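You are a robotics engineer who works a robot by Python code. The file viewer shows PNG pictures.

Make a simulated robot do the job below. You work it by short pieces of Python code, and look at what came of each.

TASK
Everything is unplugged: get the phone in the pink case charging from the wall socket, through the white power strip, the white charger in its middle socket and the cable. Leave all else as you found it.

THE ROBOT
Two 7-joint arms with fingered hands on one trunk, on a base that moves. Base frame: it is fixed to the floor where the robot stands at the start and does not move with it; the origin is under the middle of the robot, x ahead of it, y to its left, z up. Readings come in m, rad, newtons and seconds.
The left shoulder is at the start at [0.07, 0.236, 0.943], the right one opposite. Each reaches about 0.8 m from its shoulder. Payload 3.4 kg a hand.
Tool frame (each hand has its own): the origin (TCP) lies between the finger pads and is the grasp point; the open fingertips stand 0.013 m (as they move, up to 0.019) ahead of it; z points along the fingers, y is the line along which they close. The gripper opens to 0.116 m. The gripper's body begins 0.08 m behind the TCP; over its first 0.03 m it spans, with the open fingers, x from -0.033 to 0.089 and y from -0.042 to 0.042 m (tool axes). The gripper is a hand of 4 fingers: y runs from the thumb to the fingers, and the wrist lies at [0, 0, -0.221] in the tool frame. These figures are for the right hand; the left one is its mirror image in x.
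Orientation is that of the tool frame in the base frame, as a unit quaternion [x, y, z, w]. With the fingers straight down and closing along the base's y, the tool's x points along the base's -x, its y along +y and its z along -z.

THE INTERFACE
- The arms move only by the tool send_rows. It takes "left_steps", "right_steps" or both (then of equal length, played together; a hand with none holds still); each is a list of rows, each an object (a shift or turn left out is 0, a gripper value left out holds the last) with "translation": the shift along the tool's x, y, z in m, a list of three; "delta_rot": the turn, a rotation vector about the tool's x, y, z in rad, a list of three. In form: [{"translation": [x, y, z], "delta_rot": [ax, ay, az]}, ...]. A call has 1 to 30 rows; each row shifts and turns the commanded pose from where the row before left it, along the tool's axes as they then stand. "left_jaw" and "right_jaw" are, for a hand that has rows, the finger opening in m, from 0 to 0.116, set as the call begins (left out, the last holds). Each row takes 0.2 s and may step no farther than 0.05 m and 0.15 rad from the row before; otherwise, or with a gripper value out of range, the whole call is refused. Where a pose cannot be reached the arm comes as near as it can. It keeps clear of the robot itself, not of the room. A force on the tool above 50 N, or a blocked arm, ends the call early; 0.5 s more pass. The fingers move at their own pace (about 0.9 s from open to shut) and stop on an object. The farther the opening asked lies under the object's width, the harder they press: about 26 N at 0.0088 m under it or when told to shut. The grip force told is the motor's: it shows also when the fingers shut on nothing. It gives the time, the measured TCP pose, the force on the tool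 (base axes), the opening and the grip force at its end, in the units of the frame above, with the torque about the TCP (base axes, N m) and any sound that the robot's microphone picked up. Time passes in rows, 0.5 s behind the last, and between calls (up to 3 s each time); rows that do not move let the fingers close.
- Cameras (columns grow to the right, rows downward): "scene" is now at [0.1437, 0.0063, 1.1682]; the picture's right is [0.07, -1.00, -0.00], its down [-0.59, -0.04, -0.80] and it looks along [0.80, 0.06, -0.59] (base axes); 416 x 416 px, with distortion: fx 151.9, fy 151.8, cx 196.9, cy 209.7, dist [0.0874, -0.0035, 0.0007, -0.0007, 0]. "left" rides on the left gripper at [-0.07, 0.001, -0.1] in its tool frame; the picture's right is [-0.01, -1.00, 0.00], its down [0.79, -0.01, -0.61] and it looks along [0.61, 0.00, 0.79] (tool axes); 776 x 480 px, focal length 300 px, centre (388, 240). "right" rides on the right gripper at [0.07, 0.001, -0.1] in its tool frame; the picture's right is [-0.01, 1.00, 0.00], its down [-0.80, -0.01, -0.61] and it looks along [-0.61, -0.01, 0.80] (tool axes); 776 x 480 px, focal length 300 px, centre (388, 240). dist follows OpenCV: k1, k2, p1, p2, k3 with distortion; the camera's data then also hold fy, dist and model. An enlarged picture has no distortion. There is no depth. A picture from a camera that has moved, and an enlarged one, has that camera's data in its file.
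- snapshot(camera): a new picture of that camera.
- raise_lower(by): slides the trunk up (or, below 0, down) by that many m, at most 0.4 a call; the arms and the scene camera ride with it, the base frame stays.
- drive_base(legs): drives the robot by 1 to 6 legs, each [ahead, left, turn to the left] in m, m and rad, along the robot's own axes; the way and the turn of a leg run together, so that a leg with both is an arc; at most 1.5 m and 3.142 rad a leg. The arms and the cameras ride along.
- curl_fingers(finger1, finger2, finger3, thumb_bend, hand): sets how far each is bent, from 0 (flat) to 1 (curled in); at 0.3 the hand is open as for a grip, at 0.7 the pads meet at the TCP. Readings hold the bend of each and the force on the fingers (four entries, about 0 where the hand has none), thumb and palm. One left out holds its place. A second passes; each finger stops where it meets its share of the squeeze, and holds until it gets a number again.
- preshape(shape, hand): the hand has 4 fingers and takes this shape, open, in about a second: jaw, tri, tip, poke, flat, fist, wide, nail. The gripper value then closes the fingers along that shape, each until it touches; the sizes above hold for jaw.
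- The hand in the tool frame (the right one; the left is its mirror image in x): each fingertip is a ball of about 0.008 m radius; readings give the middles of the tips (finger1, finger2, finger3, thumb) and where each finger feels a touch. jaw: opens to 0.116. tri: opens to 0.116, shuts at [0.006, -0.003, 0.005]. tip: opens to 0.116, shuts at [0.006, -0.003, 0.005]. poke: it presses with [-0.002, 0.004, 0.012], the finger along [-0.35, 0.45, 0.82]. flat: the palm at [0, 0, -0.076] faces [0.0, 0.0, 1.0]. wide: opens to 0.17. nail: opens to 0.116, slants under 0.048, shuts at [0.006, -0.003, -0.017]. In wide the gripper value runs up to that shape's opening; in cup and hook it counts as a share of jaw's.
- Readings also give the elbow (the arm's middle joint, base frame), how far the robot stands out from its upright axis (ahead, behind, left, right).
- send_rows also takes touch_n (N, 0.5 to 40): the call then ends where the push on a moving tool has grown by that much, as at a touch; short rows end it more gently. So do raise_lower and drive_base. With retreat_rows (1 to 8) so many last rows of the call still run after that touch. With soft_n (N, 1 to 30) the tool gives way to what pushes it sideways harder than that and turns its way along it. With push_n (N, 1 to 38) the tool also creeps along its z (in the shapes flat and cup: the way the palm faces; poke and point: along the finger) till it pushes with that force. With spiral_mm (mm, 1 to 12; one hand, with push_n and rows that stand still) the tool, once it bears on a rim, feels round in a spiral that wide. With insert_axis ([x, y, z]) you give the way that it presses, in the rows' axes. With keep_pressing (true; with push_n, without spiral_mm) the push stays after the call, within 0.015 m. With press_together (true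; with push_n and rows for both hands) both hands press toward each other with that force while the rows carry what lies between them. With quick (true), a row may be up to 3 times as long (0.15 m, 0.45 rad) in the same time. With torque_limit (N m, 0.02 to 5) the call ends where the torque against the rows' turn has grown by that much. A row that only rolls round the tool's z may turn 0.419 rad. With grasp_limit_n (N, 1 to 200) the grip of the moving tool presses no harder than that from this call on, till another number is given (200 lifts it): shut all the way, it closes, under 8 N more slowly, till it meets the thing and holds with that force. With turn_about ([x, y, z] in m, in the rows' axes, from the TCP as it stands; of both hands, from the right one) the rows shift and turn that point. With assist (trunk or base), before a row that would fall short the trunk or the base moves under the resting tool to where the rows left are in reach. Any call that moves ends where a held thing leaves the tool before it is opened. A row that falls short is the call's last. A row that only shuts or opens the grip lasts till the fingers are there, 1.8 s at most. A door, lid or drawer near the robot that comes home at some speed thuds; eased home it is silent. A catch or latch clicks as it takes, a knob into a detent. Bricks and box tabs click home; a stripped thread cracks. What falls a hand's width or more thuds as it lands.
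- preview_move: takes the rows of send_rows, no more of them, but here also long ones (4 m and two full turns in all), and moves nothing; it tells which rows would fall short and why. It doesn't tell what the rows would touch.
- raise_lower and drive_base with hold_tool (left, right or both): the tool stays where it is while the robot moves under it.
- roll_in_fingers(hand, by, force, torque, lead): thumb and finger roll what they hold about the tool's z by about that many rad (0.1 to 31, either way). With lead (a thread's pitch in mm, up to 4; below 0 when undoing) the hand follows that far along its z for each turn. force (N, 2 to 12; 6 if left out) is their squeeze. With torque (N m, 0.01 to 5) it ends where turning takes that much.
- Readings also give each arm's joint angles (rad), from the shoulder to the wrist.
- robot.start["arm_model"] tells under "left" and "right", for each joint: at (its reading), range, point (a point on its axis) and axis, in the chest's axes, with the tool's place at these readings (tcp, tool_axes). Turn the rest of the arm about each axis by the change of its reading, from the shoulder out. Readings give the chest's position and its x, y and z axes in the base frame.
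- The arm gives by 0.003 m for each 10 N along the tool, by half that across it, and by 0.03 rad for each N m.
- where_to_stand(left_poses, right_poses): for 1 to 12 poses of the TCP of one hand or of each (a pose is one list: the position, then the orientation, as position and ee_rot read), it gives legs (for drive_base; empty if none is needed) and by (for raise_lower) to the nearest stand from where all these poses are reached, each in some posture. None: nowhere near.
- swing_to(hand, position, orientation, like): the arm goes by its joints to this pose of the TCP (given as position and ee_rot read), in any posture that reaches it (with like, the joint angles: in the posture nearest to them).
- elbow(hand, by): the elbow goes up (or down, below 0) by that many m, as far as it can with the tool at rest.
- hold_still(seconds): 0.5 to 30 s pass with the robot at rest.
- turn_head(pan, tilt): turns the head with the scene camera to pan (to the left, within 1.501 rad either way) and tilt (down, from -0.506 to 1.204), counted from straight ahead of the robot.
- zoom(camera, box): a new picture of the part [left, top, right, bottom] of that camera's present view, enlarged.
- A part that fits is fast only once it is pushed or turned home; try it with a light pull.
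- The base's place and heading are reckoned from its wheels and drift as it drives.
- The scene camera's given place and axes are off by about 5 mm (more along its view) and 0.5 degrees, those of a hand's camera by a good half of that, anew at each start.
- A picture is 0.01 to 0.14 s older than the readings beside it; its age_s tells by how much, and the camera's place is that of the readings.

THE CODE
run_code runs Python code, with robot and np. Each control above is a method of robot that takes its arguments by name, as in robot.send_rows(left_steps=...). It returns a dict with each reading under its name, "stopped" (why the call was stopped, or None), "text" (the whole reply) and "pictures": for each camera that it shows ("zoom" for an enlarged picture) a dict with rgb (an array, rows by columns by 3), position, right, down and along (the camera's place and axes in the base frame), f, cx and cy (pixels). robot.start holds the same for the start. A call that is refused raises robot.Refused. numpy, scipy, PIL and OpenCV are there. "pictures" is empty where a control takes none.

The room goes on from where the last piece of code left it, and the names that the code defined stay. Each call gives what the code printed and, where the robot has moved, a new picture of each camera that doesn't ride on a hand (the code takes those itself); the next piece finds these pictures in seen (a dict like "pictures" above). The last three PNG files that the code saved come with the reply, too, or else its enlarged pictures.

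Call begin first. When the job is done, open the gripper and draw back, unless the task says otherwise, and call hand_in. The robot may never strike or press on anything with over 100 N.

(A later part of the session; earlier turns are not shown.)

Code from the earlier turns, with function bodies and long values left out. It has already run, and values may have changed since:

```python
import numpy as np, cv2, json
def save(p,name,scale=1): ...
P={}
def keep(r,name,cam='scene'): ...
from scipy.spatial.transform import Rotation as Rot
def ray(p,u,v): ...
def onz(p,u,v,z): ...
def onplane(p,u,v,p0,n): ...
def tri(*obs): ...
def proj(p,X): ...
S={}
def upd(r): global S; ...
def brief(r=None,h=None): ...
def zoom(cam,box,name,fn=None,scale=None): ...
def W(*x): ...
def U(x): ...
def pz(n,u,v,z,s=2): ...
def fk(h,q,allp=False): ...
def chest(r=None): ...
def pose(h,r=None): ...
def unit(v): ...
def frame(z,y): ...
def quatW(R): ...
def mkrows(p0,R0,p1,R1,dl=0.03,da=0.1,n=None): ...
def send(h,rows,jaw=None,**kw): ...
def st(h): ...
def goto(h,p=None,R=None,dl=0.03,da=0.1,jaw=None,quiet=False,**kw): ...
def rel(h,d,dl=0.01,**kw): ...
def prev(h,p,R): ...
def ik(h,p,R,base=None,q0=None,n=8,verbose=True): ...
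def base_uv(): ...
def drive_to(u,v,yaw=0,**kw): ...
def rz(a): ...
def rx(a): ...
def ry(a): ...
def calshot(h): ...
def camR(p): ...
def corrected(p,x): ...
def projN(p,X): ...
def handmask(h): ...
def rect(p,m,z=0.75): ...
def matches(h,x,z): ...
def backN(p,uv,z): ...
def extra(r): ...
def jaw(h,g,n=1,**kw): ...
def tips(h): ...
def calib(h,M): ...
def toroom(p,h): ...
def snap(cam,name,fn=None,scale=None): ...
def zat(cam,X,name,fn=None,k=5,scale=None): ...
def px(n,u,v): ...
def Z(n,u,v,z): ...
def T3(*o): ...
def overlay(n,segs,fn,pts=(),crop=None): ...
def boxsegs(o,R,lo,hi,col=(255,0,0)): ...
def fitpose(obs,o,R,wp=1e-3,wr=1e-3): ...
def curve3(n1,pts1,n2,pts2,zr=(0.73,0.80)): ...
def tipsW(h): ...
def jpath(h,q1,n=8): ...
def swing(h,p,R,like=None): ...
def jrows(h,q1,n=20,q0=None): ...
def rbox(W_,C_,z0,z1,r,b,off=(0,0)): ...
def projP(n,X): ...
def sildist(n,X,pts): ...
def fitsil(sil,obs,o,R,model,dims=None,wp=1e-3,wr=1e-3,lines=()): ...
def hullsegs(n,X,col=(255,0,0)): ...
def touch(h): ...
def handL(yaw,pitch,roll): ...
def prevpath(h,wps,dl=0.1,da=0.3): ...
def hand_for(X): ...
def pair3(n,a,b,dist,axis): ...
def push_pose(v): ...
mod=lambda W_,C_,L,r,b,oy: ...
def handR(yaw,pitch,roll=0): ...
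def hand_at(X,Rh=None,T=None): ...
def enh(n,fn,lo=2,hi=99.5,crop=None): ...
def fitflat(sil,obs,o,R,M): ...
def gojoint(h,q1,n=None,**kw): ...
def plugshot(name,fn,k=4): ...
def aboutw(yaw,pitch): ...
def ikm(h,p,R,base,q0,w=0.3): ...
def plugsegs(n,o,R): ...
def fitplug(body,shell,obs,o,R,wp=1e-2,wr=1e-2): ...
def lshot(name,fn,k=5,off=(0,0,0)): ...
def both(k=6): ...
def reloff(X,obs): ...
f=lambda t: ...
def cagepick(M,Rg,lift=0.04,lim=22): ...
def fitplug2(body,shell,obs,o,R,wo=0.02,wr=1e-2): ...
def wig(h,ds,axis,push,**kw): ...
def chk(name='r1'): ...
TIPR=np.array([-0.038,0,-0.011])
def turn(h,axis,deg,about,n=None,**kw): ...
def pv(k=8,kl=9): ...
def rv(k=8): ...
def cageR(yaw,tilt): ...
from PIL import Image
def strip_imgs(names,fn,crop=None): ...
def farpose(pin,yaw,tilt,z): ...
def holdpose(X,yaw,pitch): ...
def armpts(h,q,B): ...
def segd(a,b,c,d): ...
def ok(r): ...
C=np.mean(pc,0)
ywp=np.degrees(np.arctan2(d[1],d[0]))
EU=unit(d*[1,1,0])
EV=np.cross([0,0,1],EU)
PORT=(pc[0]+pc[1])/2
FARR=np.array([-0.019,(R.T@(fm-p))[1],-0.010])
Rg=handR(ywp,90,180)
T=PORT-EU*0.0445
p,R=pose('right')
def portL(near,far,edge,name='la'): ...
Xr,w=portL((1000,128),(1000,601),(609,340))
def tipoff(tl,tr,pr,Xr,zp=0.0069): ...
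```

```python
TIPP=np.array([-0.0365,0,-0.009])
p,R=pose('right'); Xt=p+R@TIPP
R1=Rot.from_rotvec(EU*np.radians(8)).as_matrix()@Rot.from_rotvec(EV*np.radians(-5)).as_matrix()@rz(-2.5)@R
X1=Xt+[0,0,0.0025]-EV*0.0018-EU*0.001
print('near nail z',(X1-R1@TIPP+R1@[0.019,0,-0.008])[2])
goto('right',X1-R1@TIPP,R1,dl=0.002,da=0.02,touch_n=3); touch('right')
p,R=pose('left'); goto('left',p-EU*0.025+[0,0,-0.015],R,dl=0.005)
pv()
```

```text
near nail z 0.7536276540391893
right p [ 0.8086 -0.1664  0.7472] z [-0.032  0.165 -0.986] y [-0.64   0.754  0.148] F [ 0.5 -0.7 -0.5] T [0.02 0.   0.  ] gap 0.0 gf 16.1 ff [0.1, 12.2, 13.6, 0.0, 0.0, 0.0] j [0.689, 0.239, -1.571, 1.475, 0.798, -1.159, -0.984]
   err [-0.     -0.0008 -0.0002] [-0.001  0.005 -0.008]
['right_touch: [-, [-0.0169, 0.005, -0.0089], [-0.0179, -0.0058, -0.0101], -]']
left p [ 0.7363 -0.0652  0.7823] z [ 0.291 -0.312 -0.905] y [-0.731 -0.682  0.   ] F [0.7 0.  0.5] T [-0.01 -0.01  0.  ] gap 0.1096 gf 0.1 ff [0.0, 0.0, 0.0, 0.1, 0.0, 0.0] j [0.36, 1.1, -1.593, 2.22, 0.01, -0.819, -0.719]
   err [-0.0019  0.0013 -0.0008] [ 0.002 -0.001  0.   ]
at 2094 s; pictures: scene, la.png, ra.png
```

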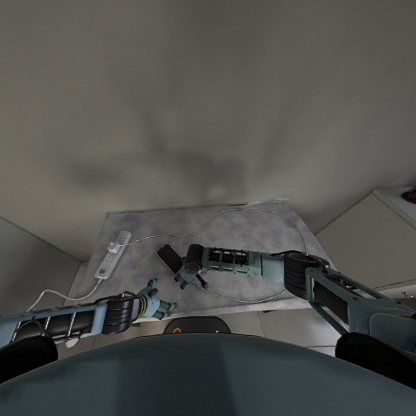

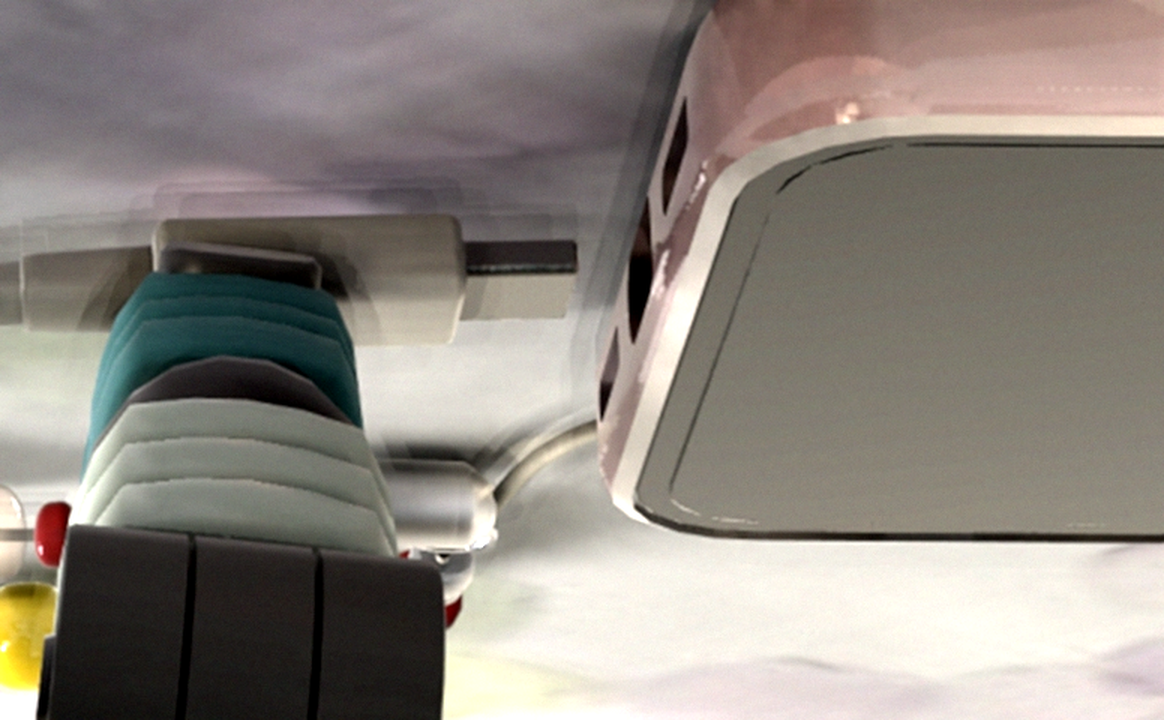

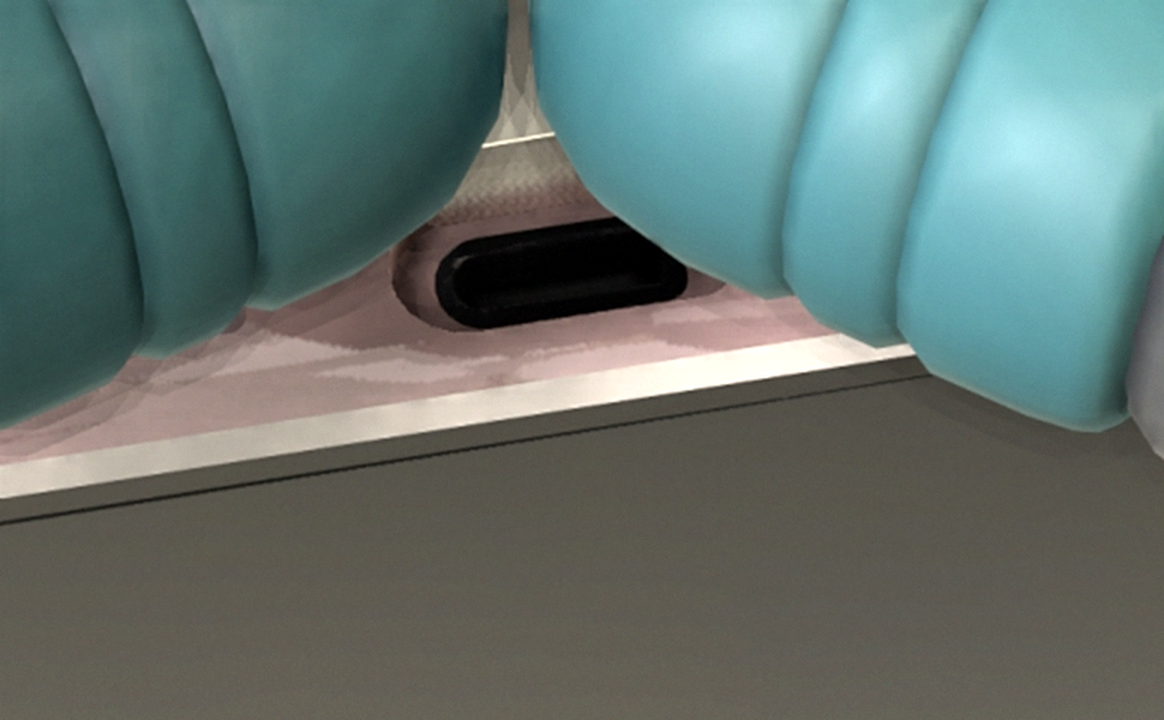

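```python
def crop(name,box,fn,k=3,lo=1,hi=99,gam=1.0):
    p=P[name]; s=p['s']; a=p['rgb'].astype(float); x0,y0,x1,y1=[int(round(b/s)) for b in box]
    c=a[y0:y1,x0:x1]; l,h=np.percentile(c,lo),np.percentile(c,hi); c=(np.clip((c-l)/(h-l),0,1)**gam*255).astype(np.uint8)
    im=Image.fromarray(c); im=im.resize((int(im.width*s*k),int(im.height*s*k)),Image.BICUBIC); im.save(fn)
crop('ra',(375,105,765,375),'c.png',k=3,gam=0.7)
Xm=PORT+EU*0.0018; Xm[2]=0.759
d=reloff(Xm,[('la',571-667,297-290),('ra',527-568,211-308)]); print(round(d@EU*1000,2),round(d@EV*1000,2),round(d[2]*1000,2))
```

```text
d mm [-3.38 -5.09 -0.56] res [-5.  -8.  -0.5  5.8]
-5.94 -1.42 -0.56
at 2094 s; pictures: c.png
```

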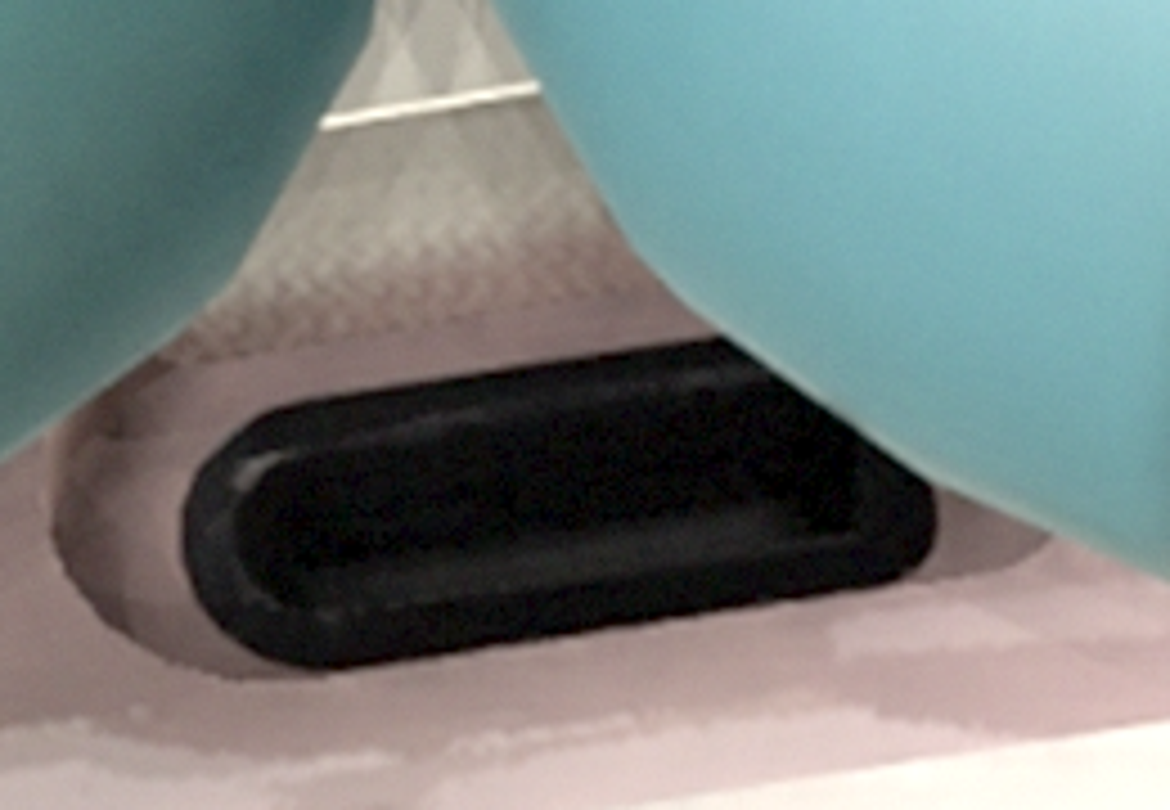

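```python
pref,Rref=pose('right'); pm=pref+EU*0.0059+EV*0.0014+[0,0,0.0002]   # TCP with the tip at the mouth
print(pm)
rel('right',-EU*0.006+np.array([0,0,0.008]),dl=0.003)
TOP=C+EU*0.0755; RBL=handL(ywp,80,0); BP=np.array([0.019,0,0.005])
tb=TOP+EU*0.010; tb[2]=0.751+0.0085; TB=tb-RBL@BP; print(TB)
for nm,p in (('backstop',TB),('above',TB+[-0.05,0.02,0.14])):
    print(nm); ik('left',p,RBL,n=8)
```

```text
[ 0.8119 -0.1614  0.7474]
right p [ 0.804  -0.1709  0.7541] z [-0.031  0.166 -0.986] y [-0.64   0.754  0.147] F [ 0.5 -0.7 -0.1] T [ 0.02 -0.01  0.  ] gap 0.0 gf 15.1 ff [0.1, 12.2, 13.6, 0.0, 0.1, 0.0] j [0.693, 0.267, -1.571, 1.531, 0.792, -1.18, -0.963]
[ 0.9703 -0.0166  0.7677]
backstop
  margin 0.18 [ 1.13  0.57 -1.88  1.4   1.04 -1.03 -2.83] elbow [0.79 0.16 1.16]
  margin 0.07 [ 0.17 -0.22  0.04  1.4   2.79  1.44 -0.77] elbow [ 0.64 -0.02  1.02]
  margin 0.69 [ 1.03  0.59 -1.74  1.4  -2.17  1.09  0.27] elbow [0.78 0.16 1.15]
  margin 0.39 [ 0.18 -0.02 -0.19  1.4  -0.13 -1.49  2.56] elbow [0.65 0.03 1.01]
above
  margin 0.28 [ 1.38  0.92 -1.84  2.    1.11 -1.31 -2.72] elbow [0.76 0.23 1.23]
  margin 0.10 [ 0.06 -0.26 -0.01  2.    2.73  1.9  -0.93] elbow [ 0.61 -0.03  1.01]
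  margin 0.52 [ 1.27  0.93 -1.72  2.   -2.07  1.36  0.39] elbow [0.75 0.23 1.22]
at 2095 s; pictures: scene
```

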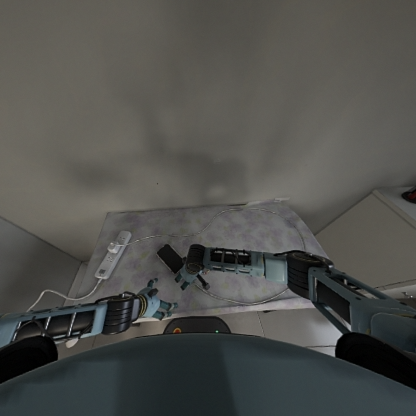

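```python
p,R=pose('left')
wps=[((0.80,-0.02,0.84),handL(-47,80,180)),((0.90,0.02,0.90),handL(90,88,0)),(TB+EU*0.005+[0,0,0.06],RBL),(TB+EU*0.005,RBL)]
prevpath('left',wps)
for w in wps[:3]:
    r=goto('left',*w,dl=0.02,da=0.08,jaw=0.028,quiet=True)
    if not ok(r): break
st('left'); st('right'); touch('right')
snap('left','l0','l0.png')
```

```text
8 every row is in reach
left p [ 0.9738 -0.0111  0.8264] z [ 0.122  0.125 -0.985] y [-0.686  0.727  0.008] F [ 0.2  0.7 -0.2] T [-0.01  0.05 -0.03] gap 0.0277 gf 0.1 ff [0.0, 0.1, 0.1, 0.0, 0.0, 0.1] j [1.058, 0.712, -1.618, 1.599, 0.969, -1.257, -2.88]
right p [ 0.8041 -0.1713  0.7538] z [-0.032  0.165 -0.986] y [-0.64   0.754  0.148] F [-1.   0.2  0. ] T [0.01 0.02 0.  ] gap 0.0 gf 16.2 ff [0.0, 12.1, 13.6, 0.0, 0.0, 0.0] j [0.691, 0.265, -1.573, 1.527, 0.789, -1.178, -0.963]
['right_touch: [-, [-0.0175, 0.0039, -0.0091], [-0.0174, -0.0052, -0.0103], -]']
at 2102 s; pictures: scene, l0.png
```

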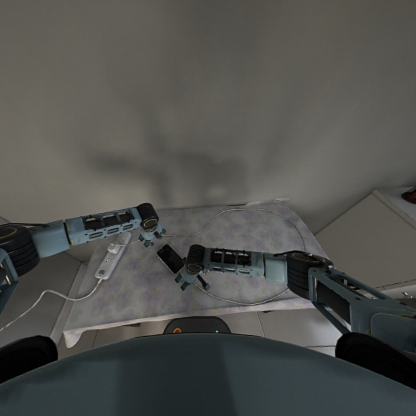

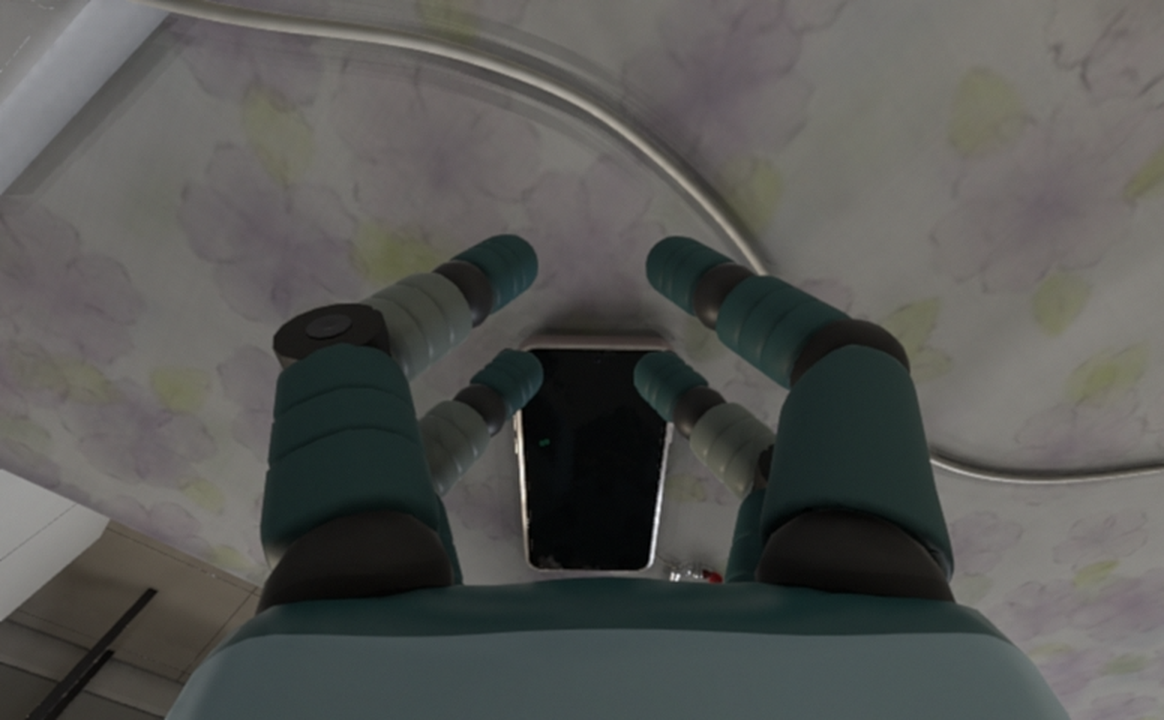

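```python
e=Z('l0',597,347,0.761); print('top edge vs model',(e-TOP)@EU,(e-TOP)@EV)
goto('left',TB+EU*0.005+[0,0,0.008],RBL,dl=0.01,quiet=True,touch_n=4)
r=rel('left',(0,0,-0.013),dl=0.002,touch_n=3); touch('left')
rel('left',(0,0,0.0008))
for k in range(6):
    p,R=pose('left'); g=(p+R@BP-TOP)@EU-0.008; print('gap mm',round(g*1000,1))
    if max(S['left_finger forces'][:5])>0.4 or g<0.0003: break
    r=send('left',[{'translation':(R.T@(-EU*min(0.002,max(g,0.0008)))).tolist()},{}])
st('left'); touch('left')
p,R=pose('left'); zat('left',p+R@BP,'l0','l0.png',k=2.5)
```

```text
top edge vs model -0.001266469671629834 0.0013575609209048917
STOPPED: stopped in row 7 (left hand): the force on the tool changed by as much as was asked; the commanded pose now lies on the row's line, as far along as the tool got
  >> stopped in row 7 (left hand): the force on the tool changed by as much as was asked; the commanded pose now lies on the row's line, as far along as the tool got
left p [ 0.9723 -0.0142  0.7684] z [ 0.133  0.112 -0.985] y [-0.68   0.733 -0.008] F [-0.  -0.8  0.3] T [ 0.01  0.   -0.04] gap 0.0277 gf 0.0 ff [0.1, 0.1, 0.0, 0.0, 0.1, 0.0] j [0.967, 0.618, -1.646, 1.415, 0.911, -1.122, -2.902]
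[]
left p [ 0.9723 -0.0142  0.7684] z [ 0.133  0.112 -0.985] y [-0.68   0.733 -0.008] F [0.1 0.  0.9] T [-0.03  0.03 -0.01] gap 0.0277 gf 0.1 ff [0.0, 0.3, 0.1, 0.0, 0.1, 0.1] j [0.967, 0.618, -1.646, 1.417, 0.911, -1.121, -2.902]
gap mm 5.1
gap mm 5.2
gap mm 1.8
gap mm 1.1
left p [ 0.9698 -0.0174  0.7675] z [ 0.133  0.112 -0.985] y [-0.68   0.733 -0.008] F [0.1 0.3 1. ] T [ 0.02  0.02 -0.01] gap 0.0277 gf 0.0 ff [0.0, 1.0, 0.0, 0.1, 0.0, 0.0] j [0.963, 0.618, -1.648, 1.431, 0.902, -1.127, -2.885]
['left_touch: [-, [0.0226, 0.0234, 0.0145], -, -]']
at 2108 s; pictures: scene, l0.png
```

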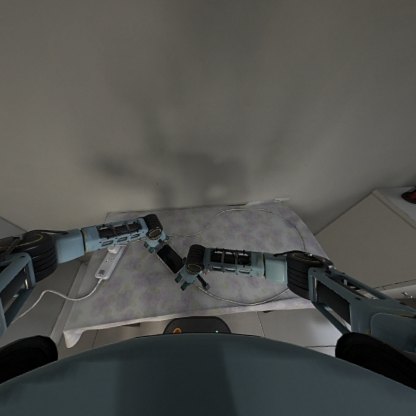

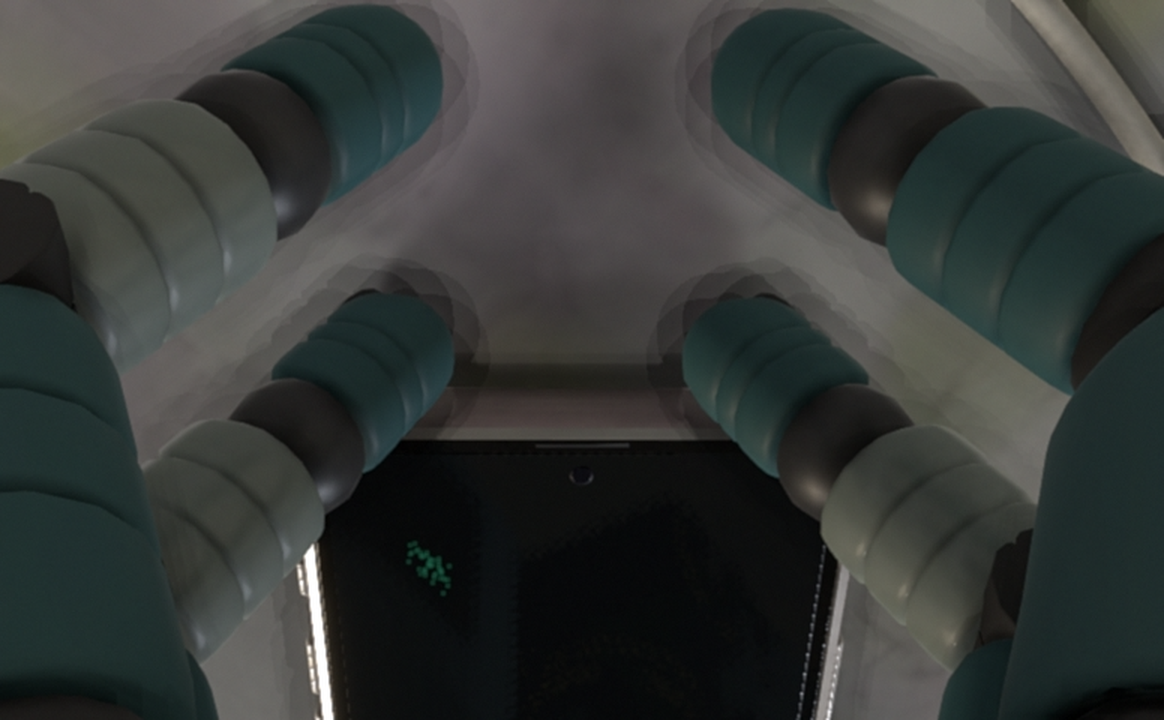

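```python
def settle(h,p,R,n=2,tol=0.0003,**kw):
    for k in range(n):
        p0,R0=pose(h)
        if np.linalg.norm(p0-p)<tol and np.linalg.norm(Rot.from_matrix(R0@R.T).as_rotvec())<0.006: break
        r=send(h,mkrows(p0,R0,np.array(p,float),R,0.002,0.02)+[{}],**kw)
        if r['stopped']: break
    e=pose(h)[0]-pm; st(h); print('TCP - mouth pose (EU,EV,EZ) mm',round(e@EU*1000,2),round(e@EV*1000,2),round(e[2]*1000,2))
settle('right',pm-EU*0.008,Rref,n=1)
settle('right',pm-EU*0.003,Rref,n=2)
def rv2(k=8):
    p,R=pose('right'); zat('right',p+R@TIPR+EU*0.002,'ra',None,k=k); crop('ra',(350,90,790,390),'c.png',k=2.6,gam=0.7)
rv2()
```

```text
right p [ 0.8052 -0.1659  0.7487] z [-0.032  0.165 -0.986] y [-0.64   0.754  0.148] F [-0.1  0.5  0.5] T [-0.01  0.01 -0.01] gap 0.0 gf 15.8 ff [0.1, 12.1, 13.5, 0.1, 0.0, 0.0] j [0.686, 0.241, -1.574, 1.484, 0.791, -1.162, -0.976]
TCP - mouth pose (EU,EV,EZ) mm -7.98 1.31 1.3
right p [ 0.8094 -0.1623  0.7491] z [-0.032  0.165 -0.986] y [-0.64   0.754  0.148] F [-0.7 -0.1 -0.7] T [0.03 0.03 0.01] gap 0.0 gf 4.9 ff [0.0, 0.1, 0.0, 0.0, 0.0, 0.1] j [0.689, 0.225, -1.571, 1.464, 0.796, -1.162, -0.983]
TCP - mouth pose (EU,EV,EZ) mm -2.39 1.01 1.7
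at 2112 s; pictures: scene, c.png
```

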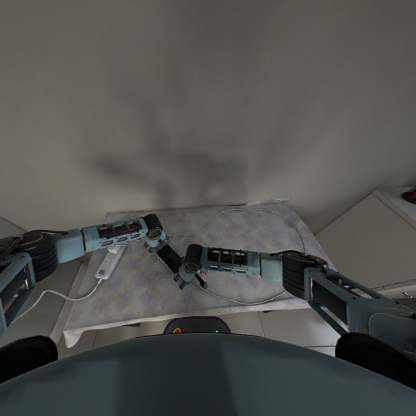

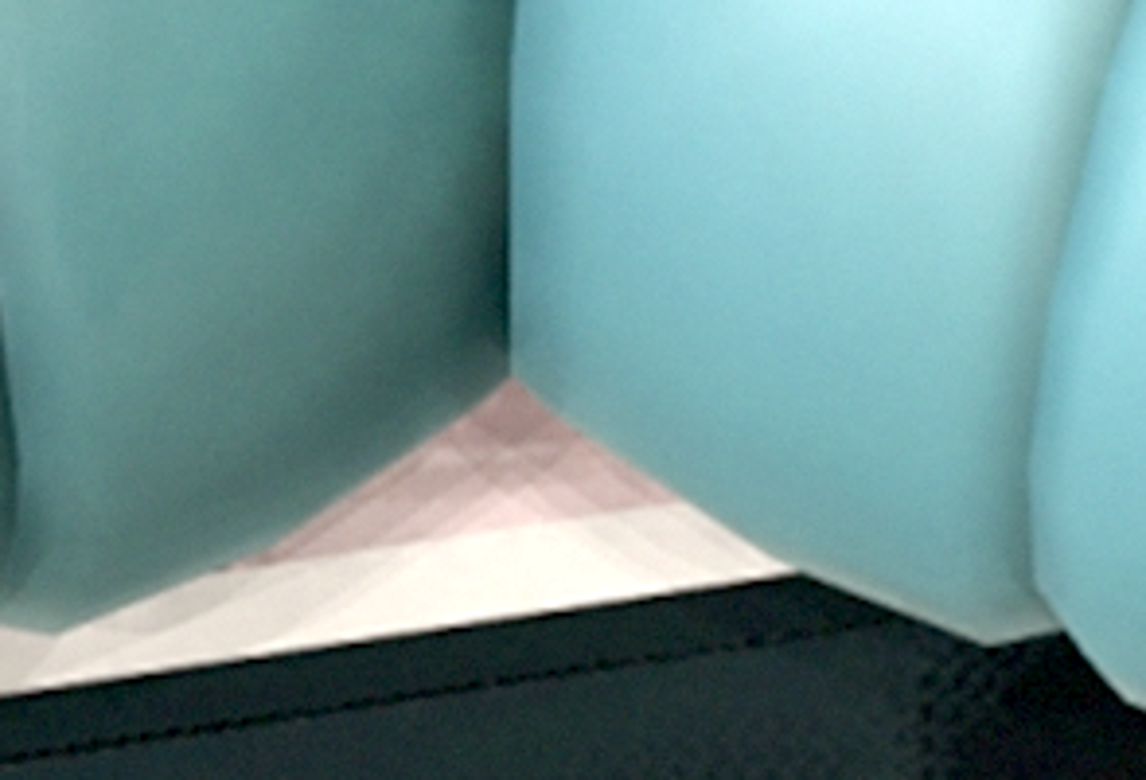

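```python
print(r['text'][:300] if isinstance(r,dict) else '')
p,R=pose('right'); zat('right',p+R@[-0.012,0,-0.01],'ra','ra.png',k=3); enh('ra','ra.png',0.5,99.5); zat('scene',p,'sa','sa.png',k=7)
```

```text
time_s: 2108.1
left_position: [0.9487, -0.2021, 0.7675]
left_ee_rot: [-0.274, 0.958, 0.02, 0.085]
left_force: [0.2, 0.3, 1.0]
left_torque: [0.02, 0.02, -0.01]
left_finger_gap: 0.0277
left_finger_force: 0.0
left_shape: jaw
left_bend: [0.61, 0.6, 0.6, 0.6]
left_finger forces: [0.0, 1.0, 0.0, 0.1, 0.0,
at 2117 s; pictures: ra.png, sa.png
```

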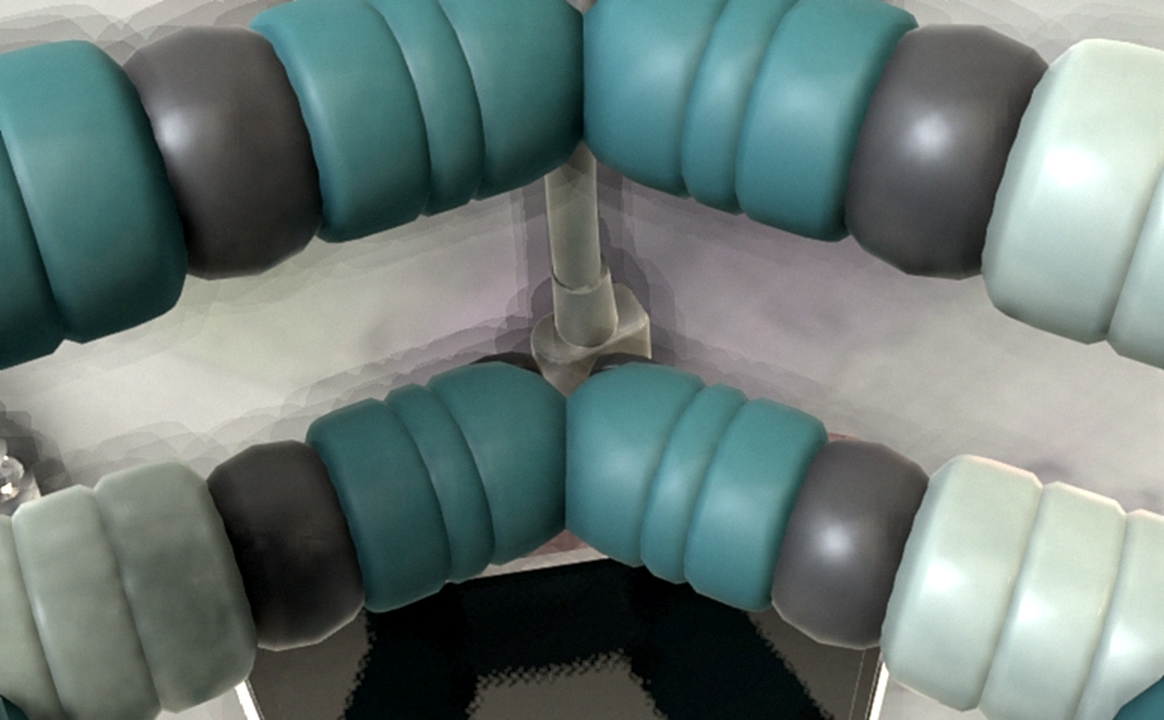

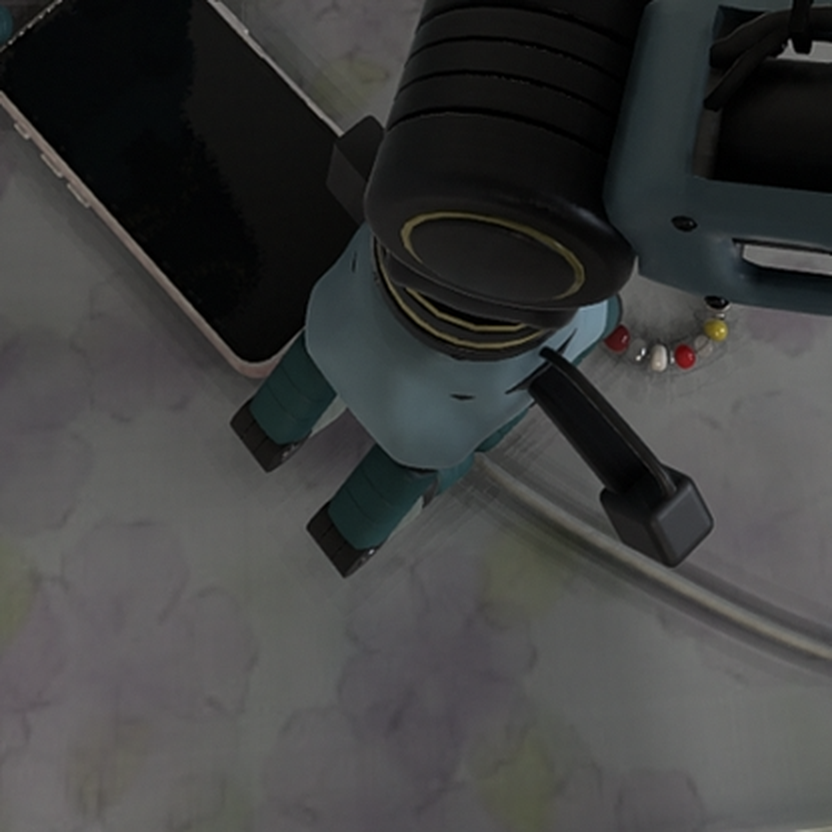

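```python
p,R=pose('right')
goto('right',p-EU*0.006+[0,0,0.004],R,dl=0.002,quiet=True)
T=PORT-EU*0.066+EV*0.002; T[2]=0.753
goto('right',T,handR(52,90,180),dl=0.003,da=0.03,touch_n=3)
jaw('right',0.018,6,grasp_limit_n=10)
upd(robot.hold_still(seconds=1))
p,R=pose('right'); zat('right',p+R@[-0.015,0,-0.005],'ra','ra.png',k=3); enh('ra','ra.png',0.5,99.5); snap('scene','s0','s0.png')
```

```text
right p [ 0.7913 -0.1794  0.7513] z [-0.002  0.008 -1.   ] y [-0.785  0.619  0.007] F [ 0.1 -0.9 -0.2] T [ 0.01 -0.02  0.01] gap 0.0 gf 15.7 ff [0.0, 0.0, 0.0, 0.0, 0.0, 0.0] j [0.735, 0.192, -1.672, 1.515, 0.74, -1.312, -1.038]
   err [ 0.      0.001  -0.0017] [ 0.008  0.002 -0.004]
at 2127 s; pictures: scene, ra.png, s0.png
```

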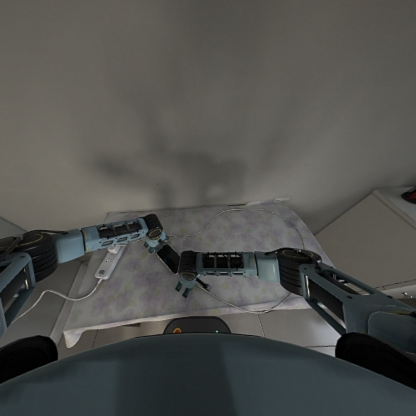

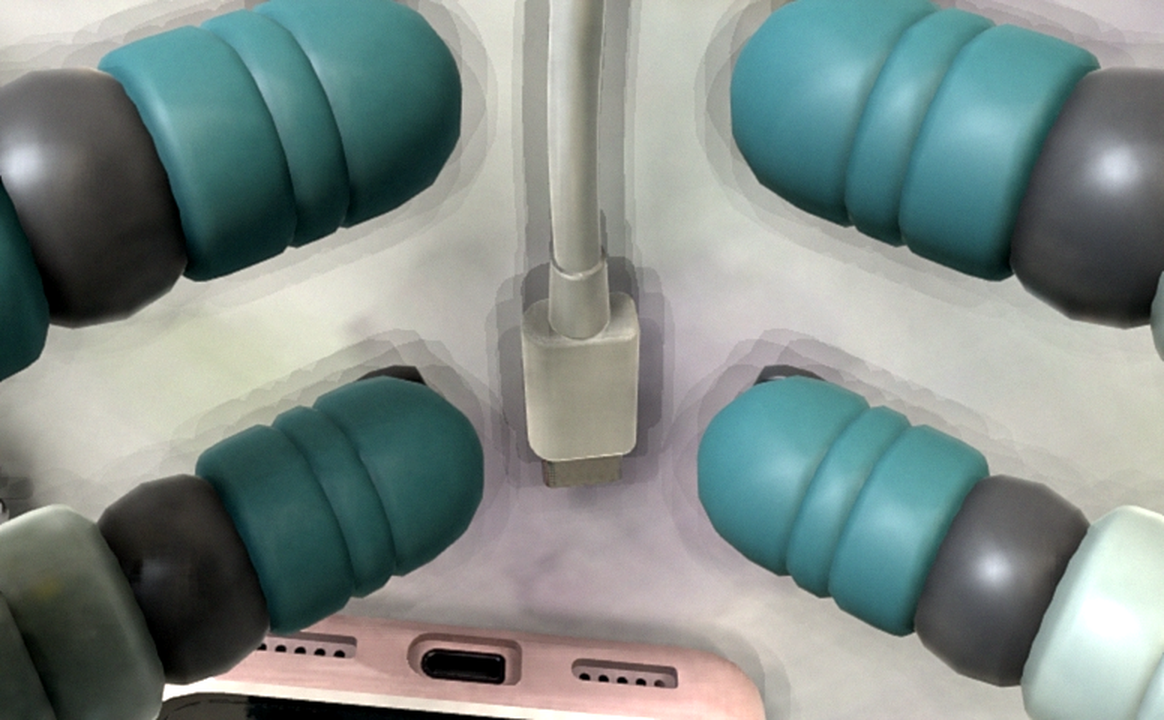

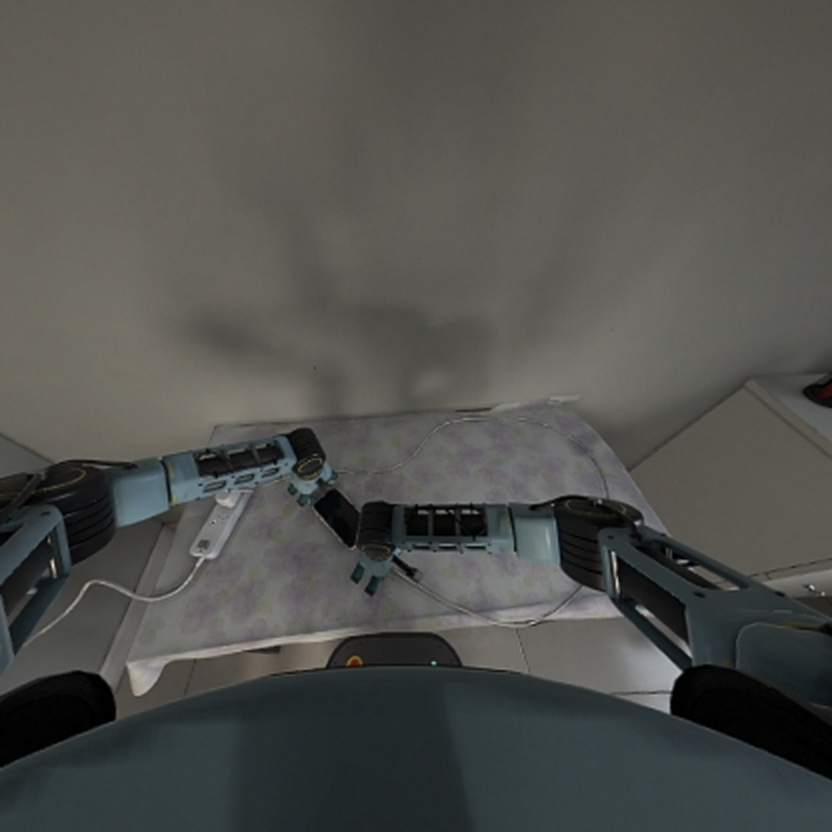

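```python
bf=Z('ra',584,457,0.7572); br=Z('ra',581,349,0.7600); d=unit((bf-br)*[1,1,0]); yw=np.degrees(np.arctan2(d[1],d[0])); print(bf,br,yw,np.linalg.norm(bf-br))
rear=bf-d*0.0185
Rg=handR(yw,90,180); T=rear-d*0.0075-Rg@FARR
p,R=pose('right')
goto('right',(p[0],p[1],0.758),R,dl=0.004,quiet=True)
goto('right',(T[0],T[1],0.758),Rg,dl=0.004,quiet=True,jaw=0.003)
p,R=pose('right'); zat('right',p+R@[-0.03,0,-0.005],'rb','rb.png',k=3); enh('rb','rb.png',0.5,99.5)
r=rel('right',(0,0,-0.017),dl=0.0015,touch_n=3); touch('right')
p,R=pose('right'); zat('right',p+R@[-0.03,0,-0.01],'ra','ra.png',k=4); enh('ra','ra.png',0.5,99.5)
```

```text
[ 0.8076 -0.1582  0.7572] [ 0.7976 -0.1714  0.76  ] 52.99816192502263 0.01682208385382806
right p [ 0.7821 -0.1936  0.7411] z [-0.002 -0.004 -1.   ] y [-0.801  0.599 -0.   ] F [ 0.2 -0.6  1.9] T [ 0.01 -0.05  0.01] gap 0.003 gf 0.1 ff [0.0, 0.1, 0.0, 0.0, 0.1, 0.0] j [0.723, 0.229, -1.695, 1.536, 0.721, -1.297, -1.054]
[]
at 2132 s; pictures: scene, rb.png, ra.png
```

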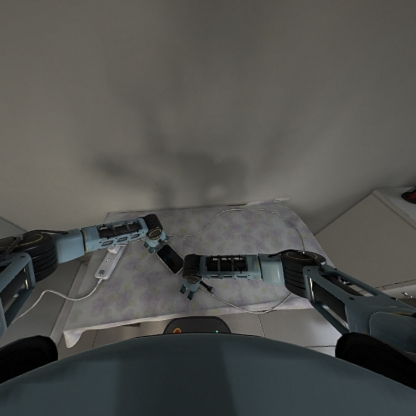

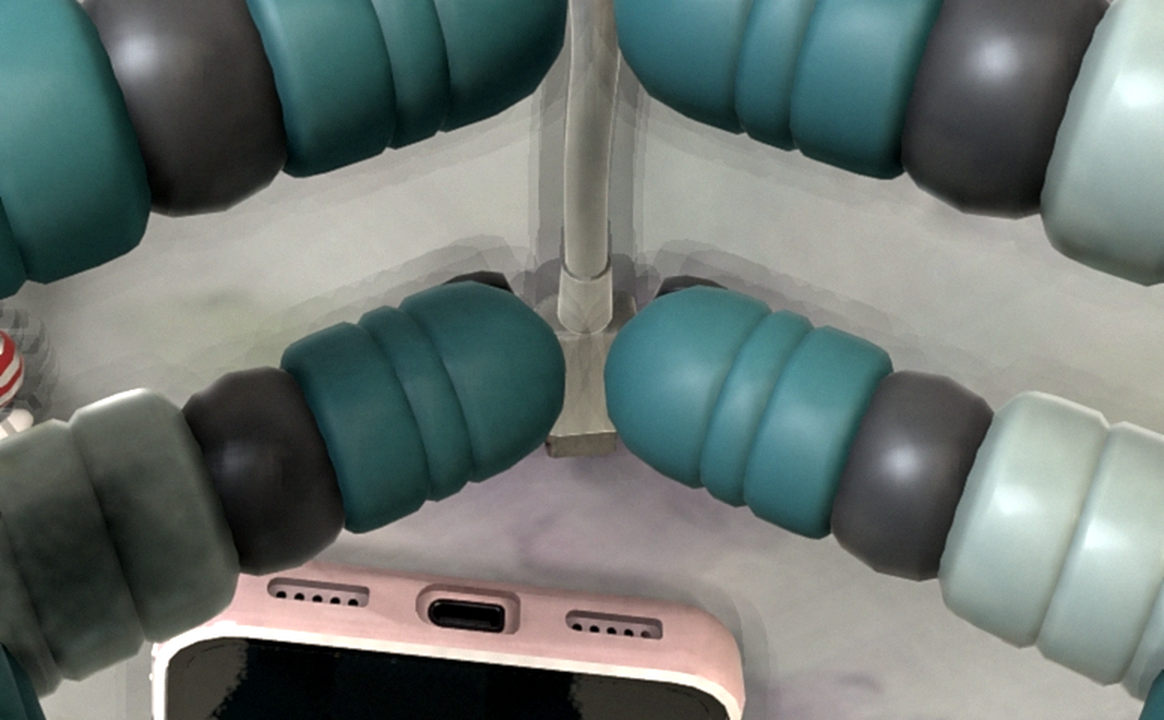

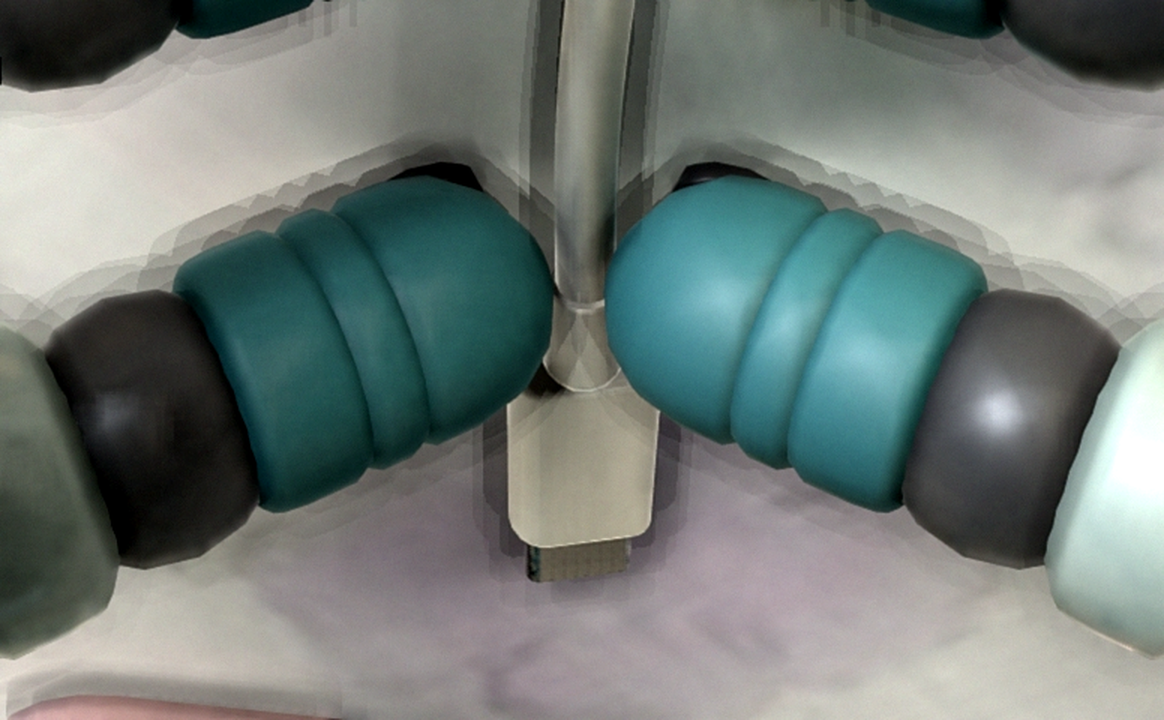

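```python
import inspect
st('right'); st('left')
print(pm, PORT, EU, EV, ywp)
rv()
```

```text
right p [ 0.7821 -0.1936  0.7411] z [-0.002 -0.004 -1.   ] y [-0.801  0.599 -0.   ] F [ 0.2 -0.6  1.9] T [ 0.01 -0.05  0.01] gap 0.003 gf 0.1 ff [0.0, 0.1, 0.0, 0.0, 0.1, 0.0] j [0.723, 0.229, -1.695, 1.536, 0.721, -1.297, -1.054]
left p [ 0.9699 -0.0175  0.7673] z [ 0.135  0.113 -0.984] y [-0.68   0.733 -0.009] F [-0.8 -0.8  0.2] T [0.06 0.01 0.01] gap 0.0285 gf 0.2 ff [0.0, 0.0, 0.1, 0.0, 0.0, 0.0] j [0.963, 0.616, -1.648, 1.429, 0.902, -1.127, -2.885]
[ 0.8119 -0.1614  0.7474] [ 0.8409 -0.1369  0.762 ] [0.7323 0.681  0.    ] [-0.681   0.7323  0.    ] 42.92414623706834
at 2132 s; pictures: ra.png
```

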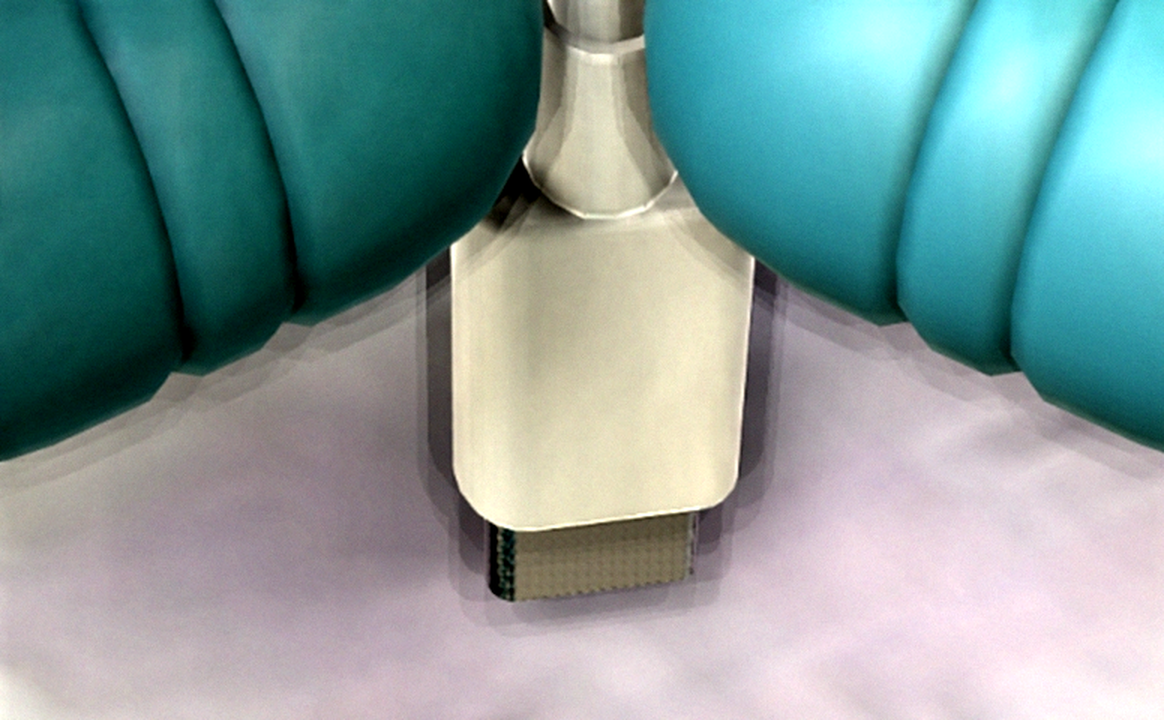

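```python
snap('right','r0','r0.png'); snap('scene','s0','s0.png'); snap('left','l0','l0.png')
```

```text
at 2132 s; pictures: r0.png, s0.png, l0.png
```

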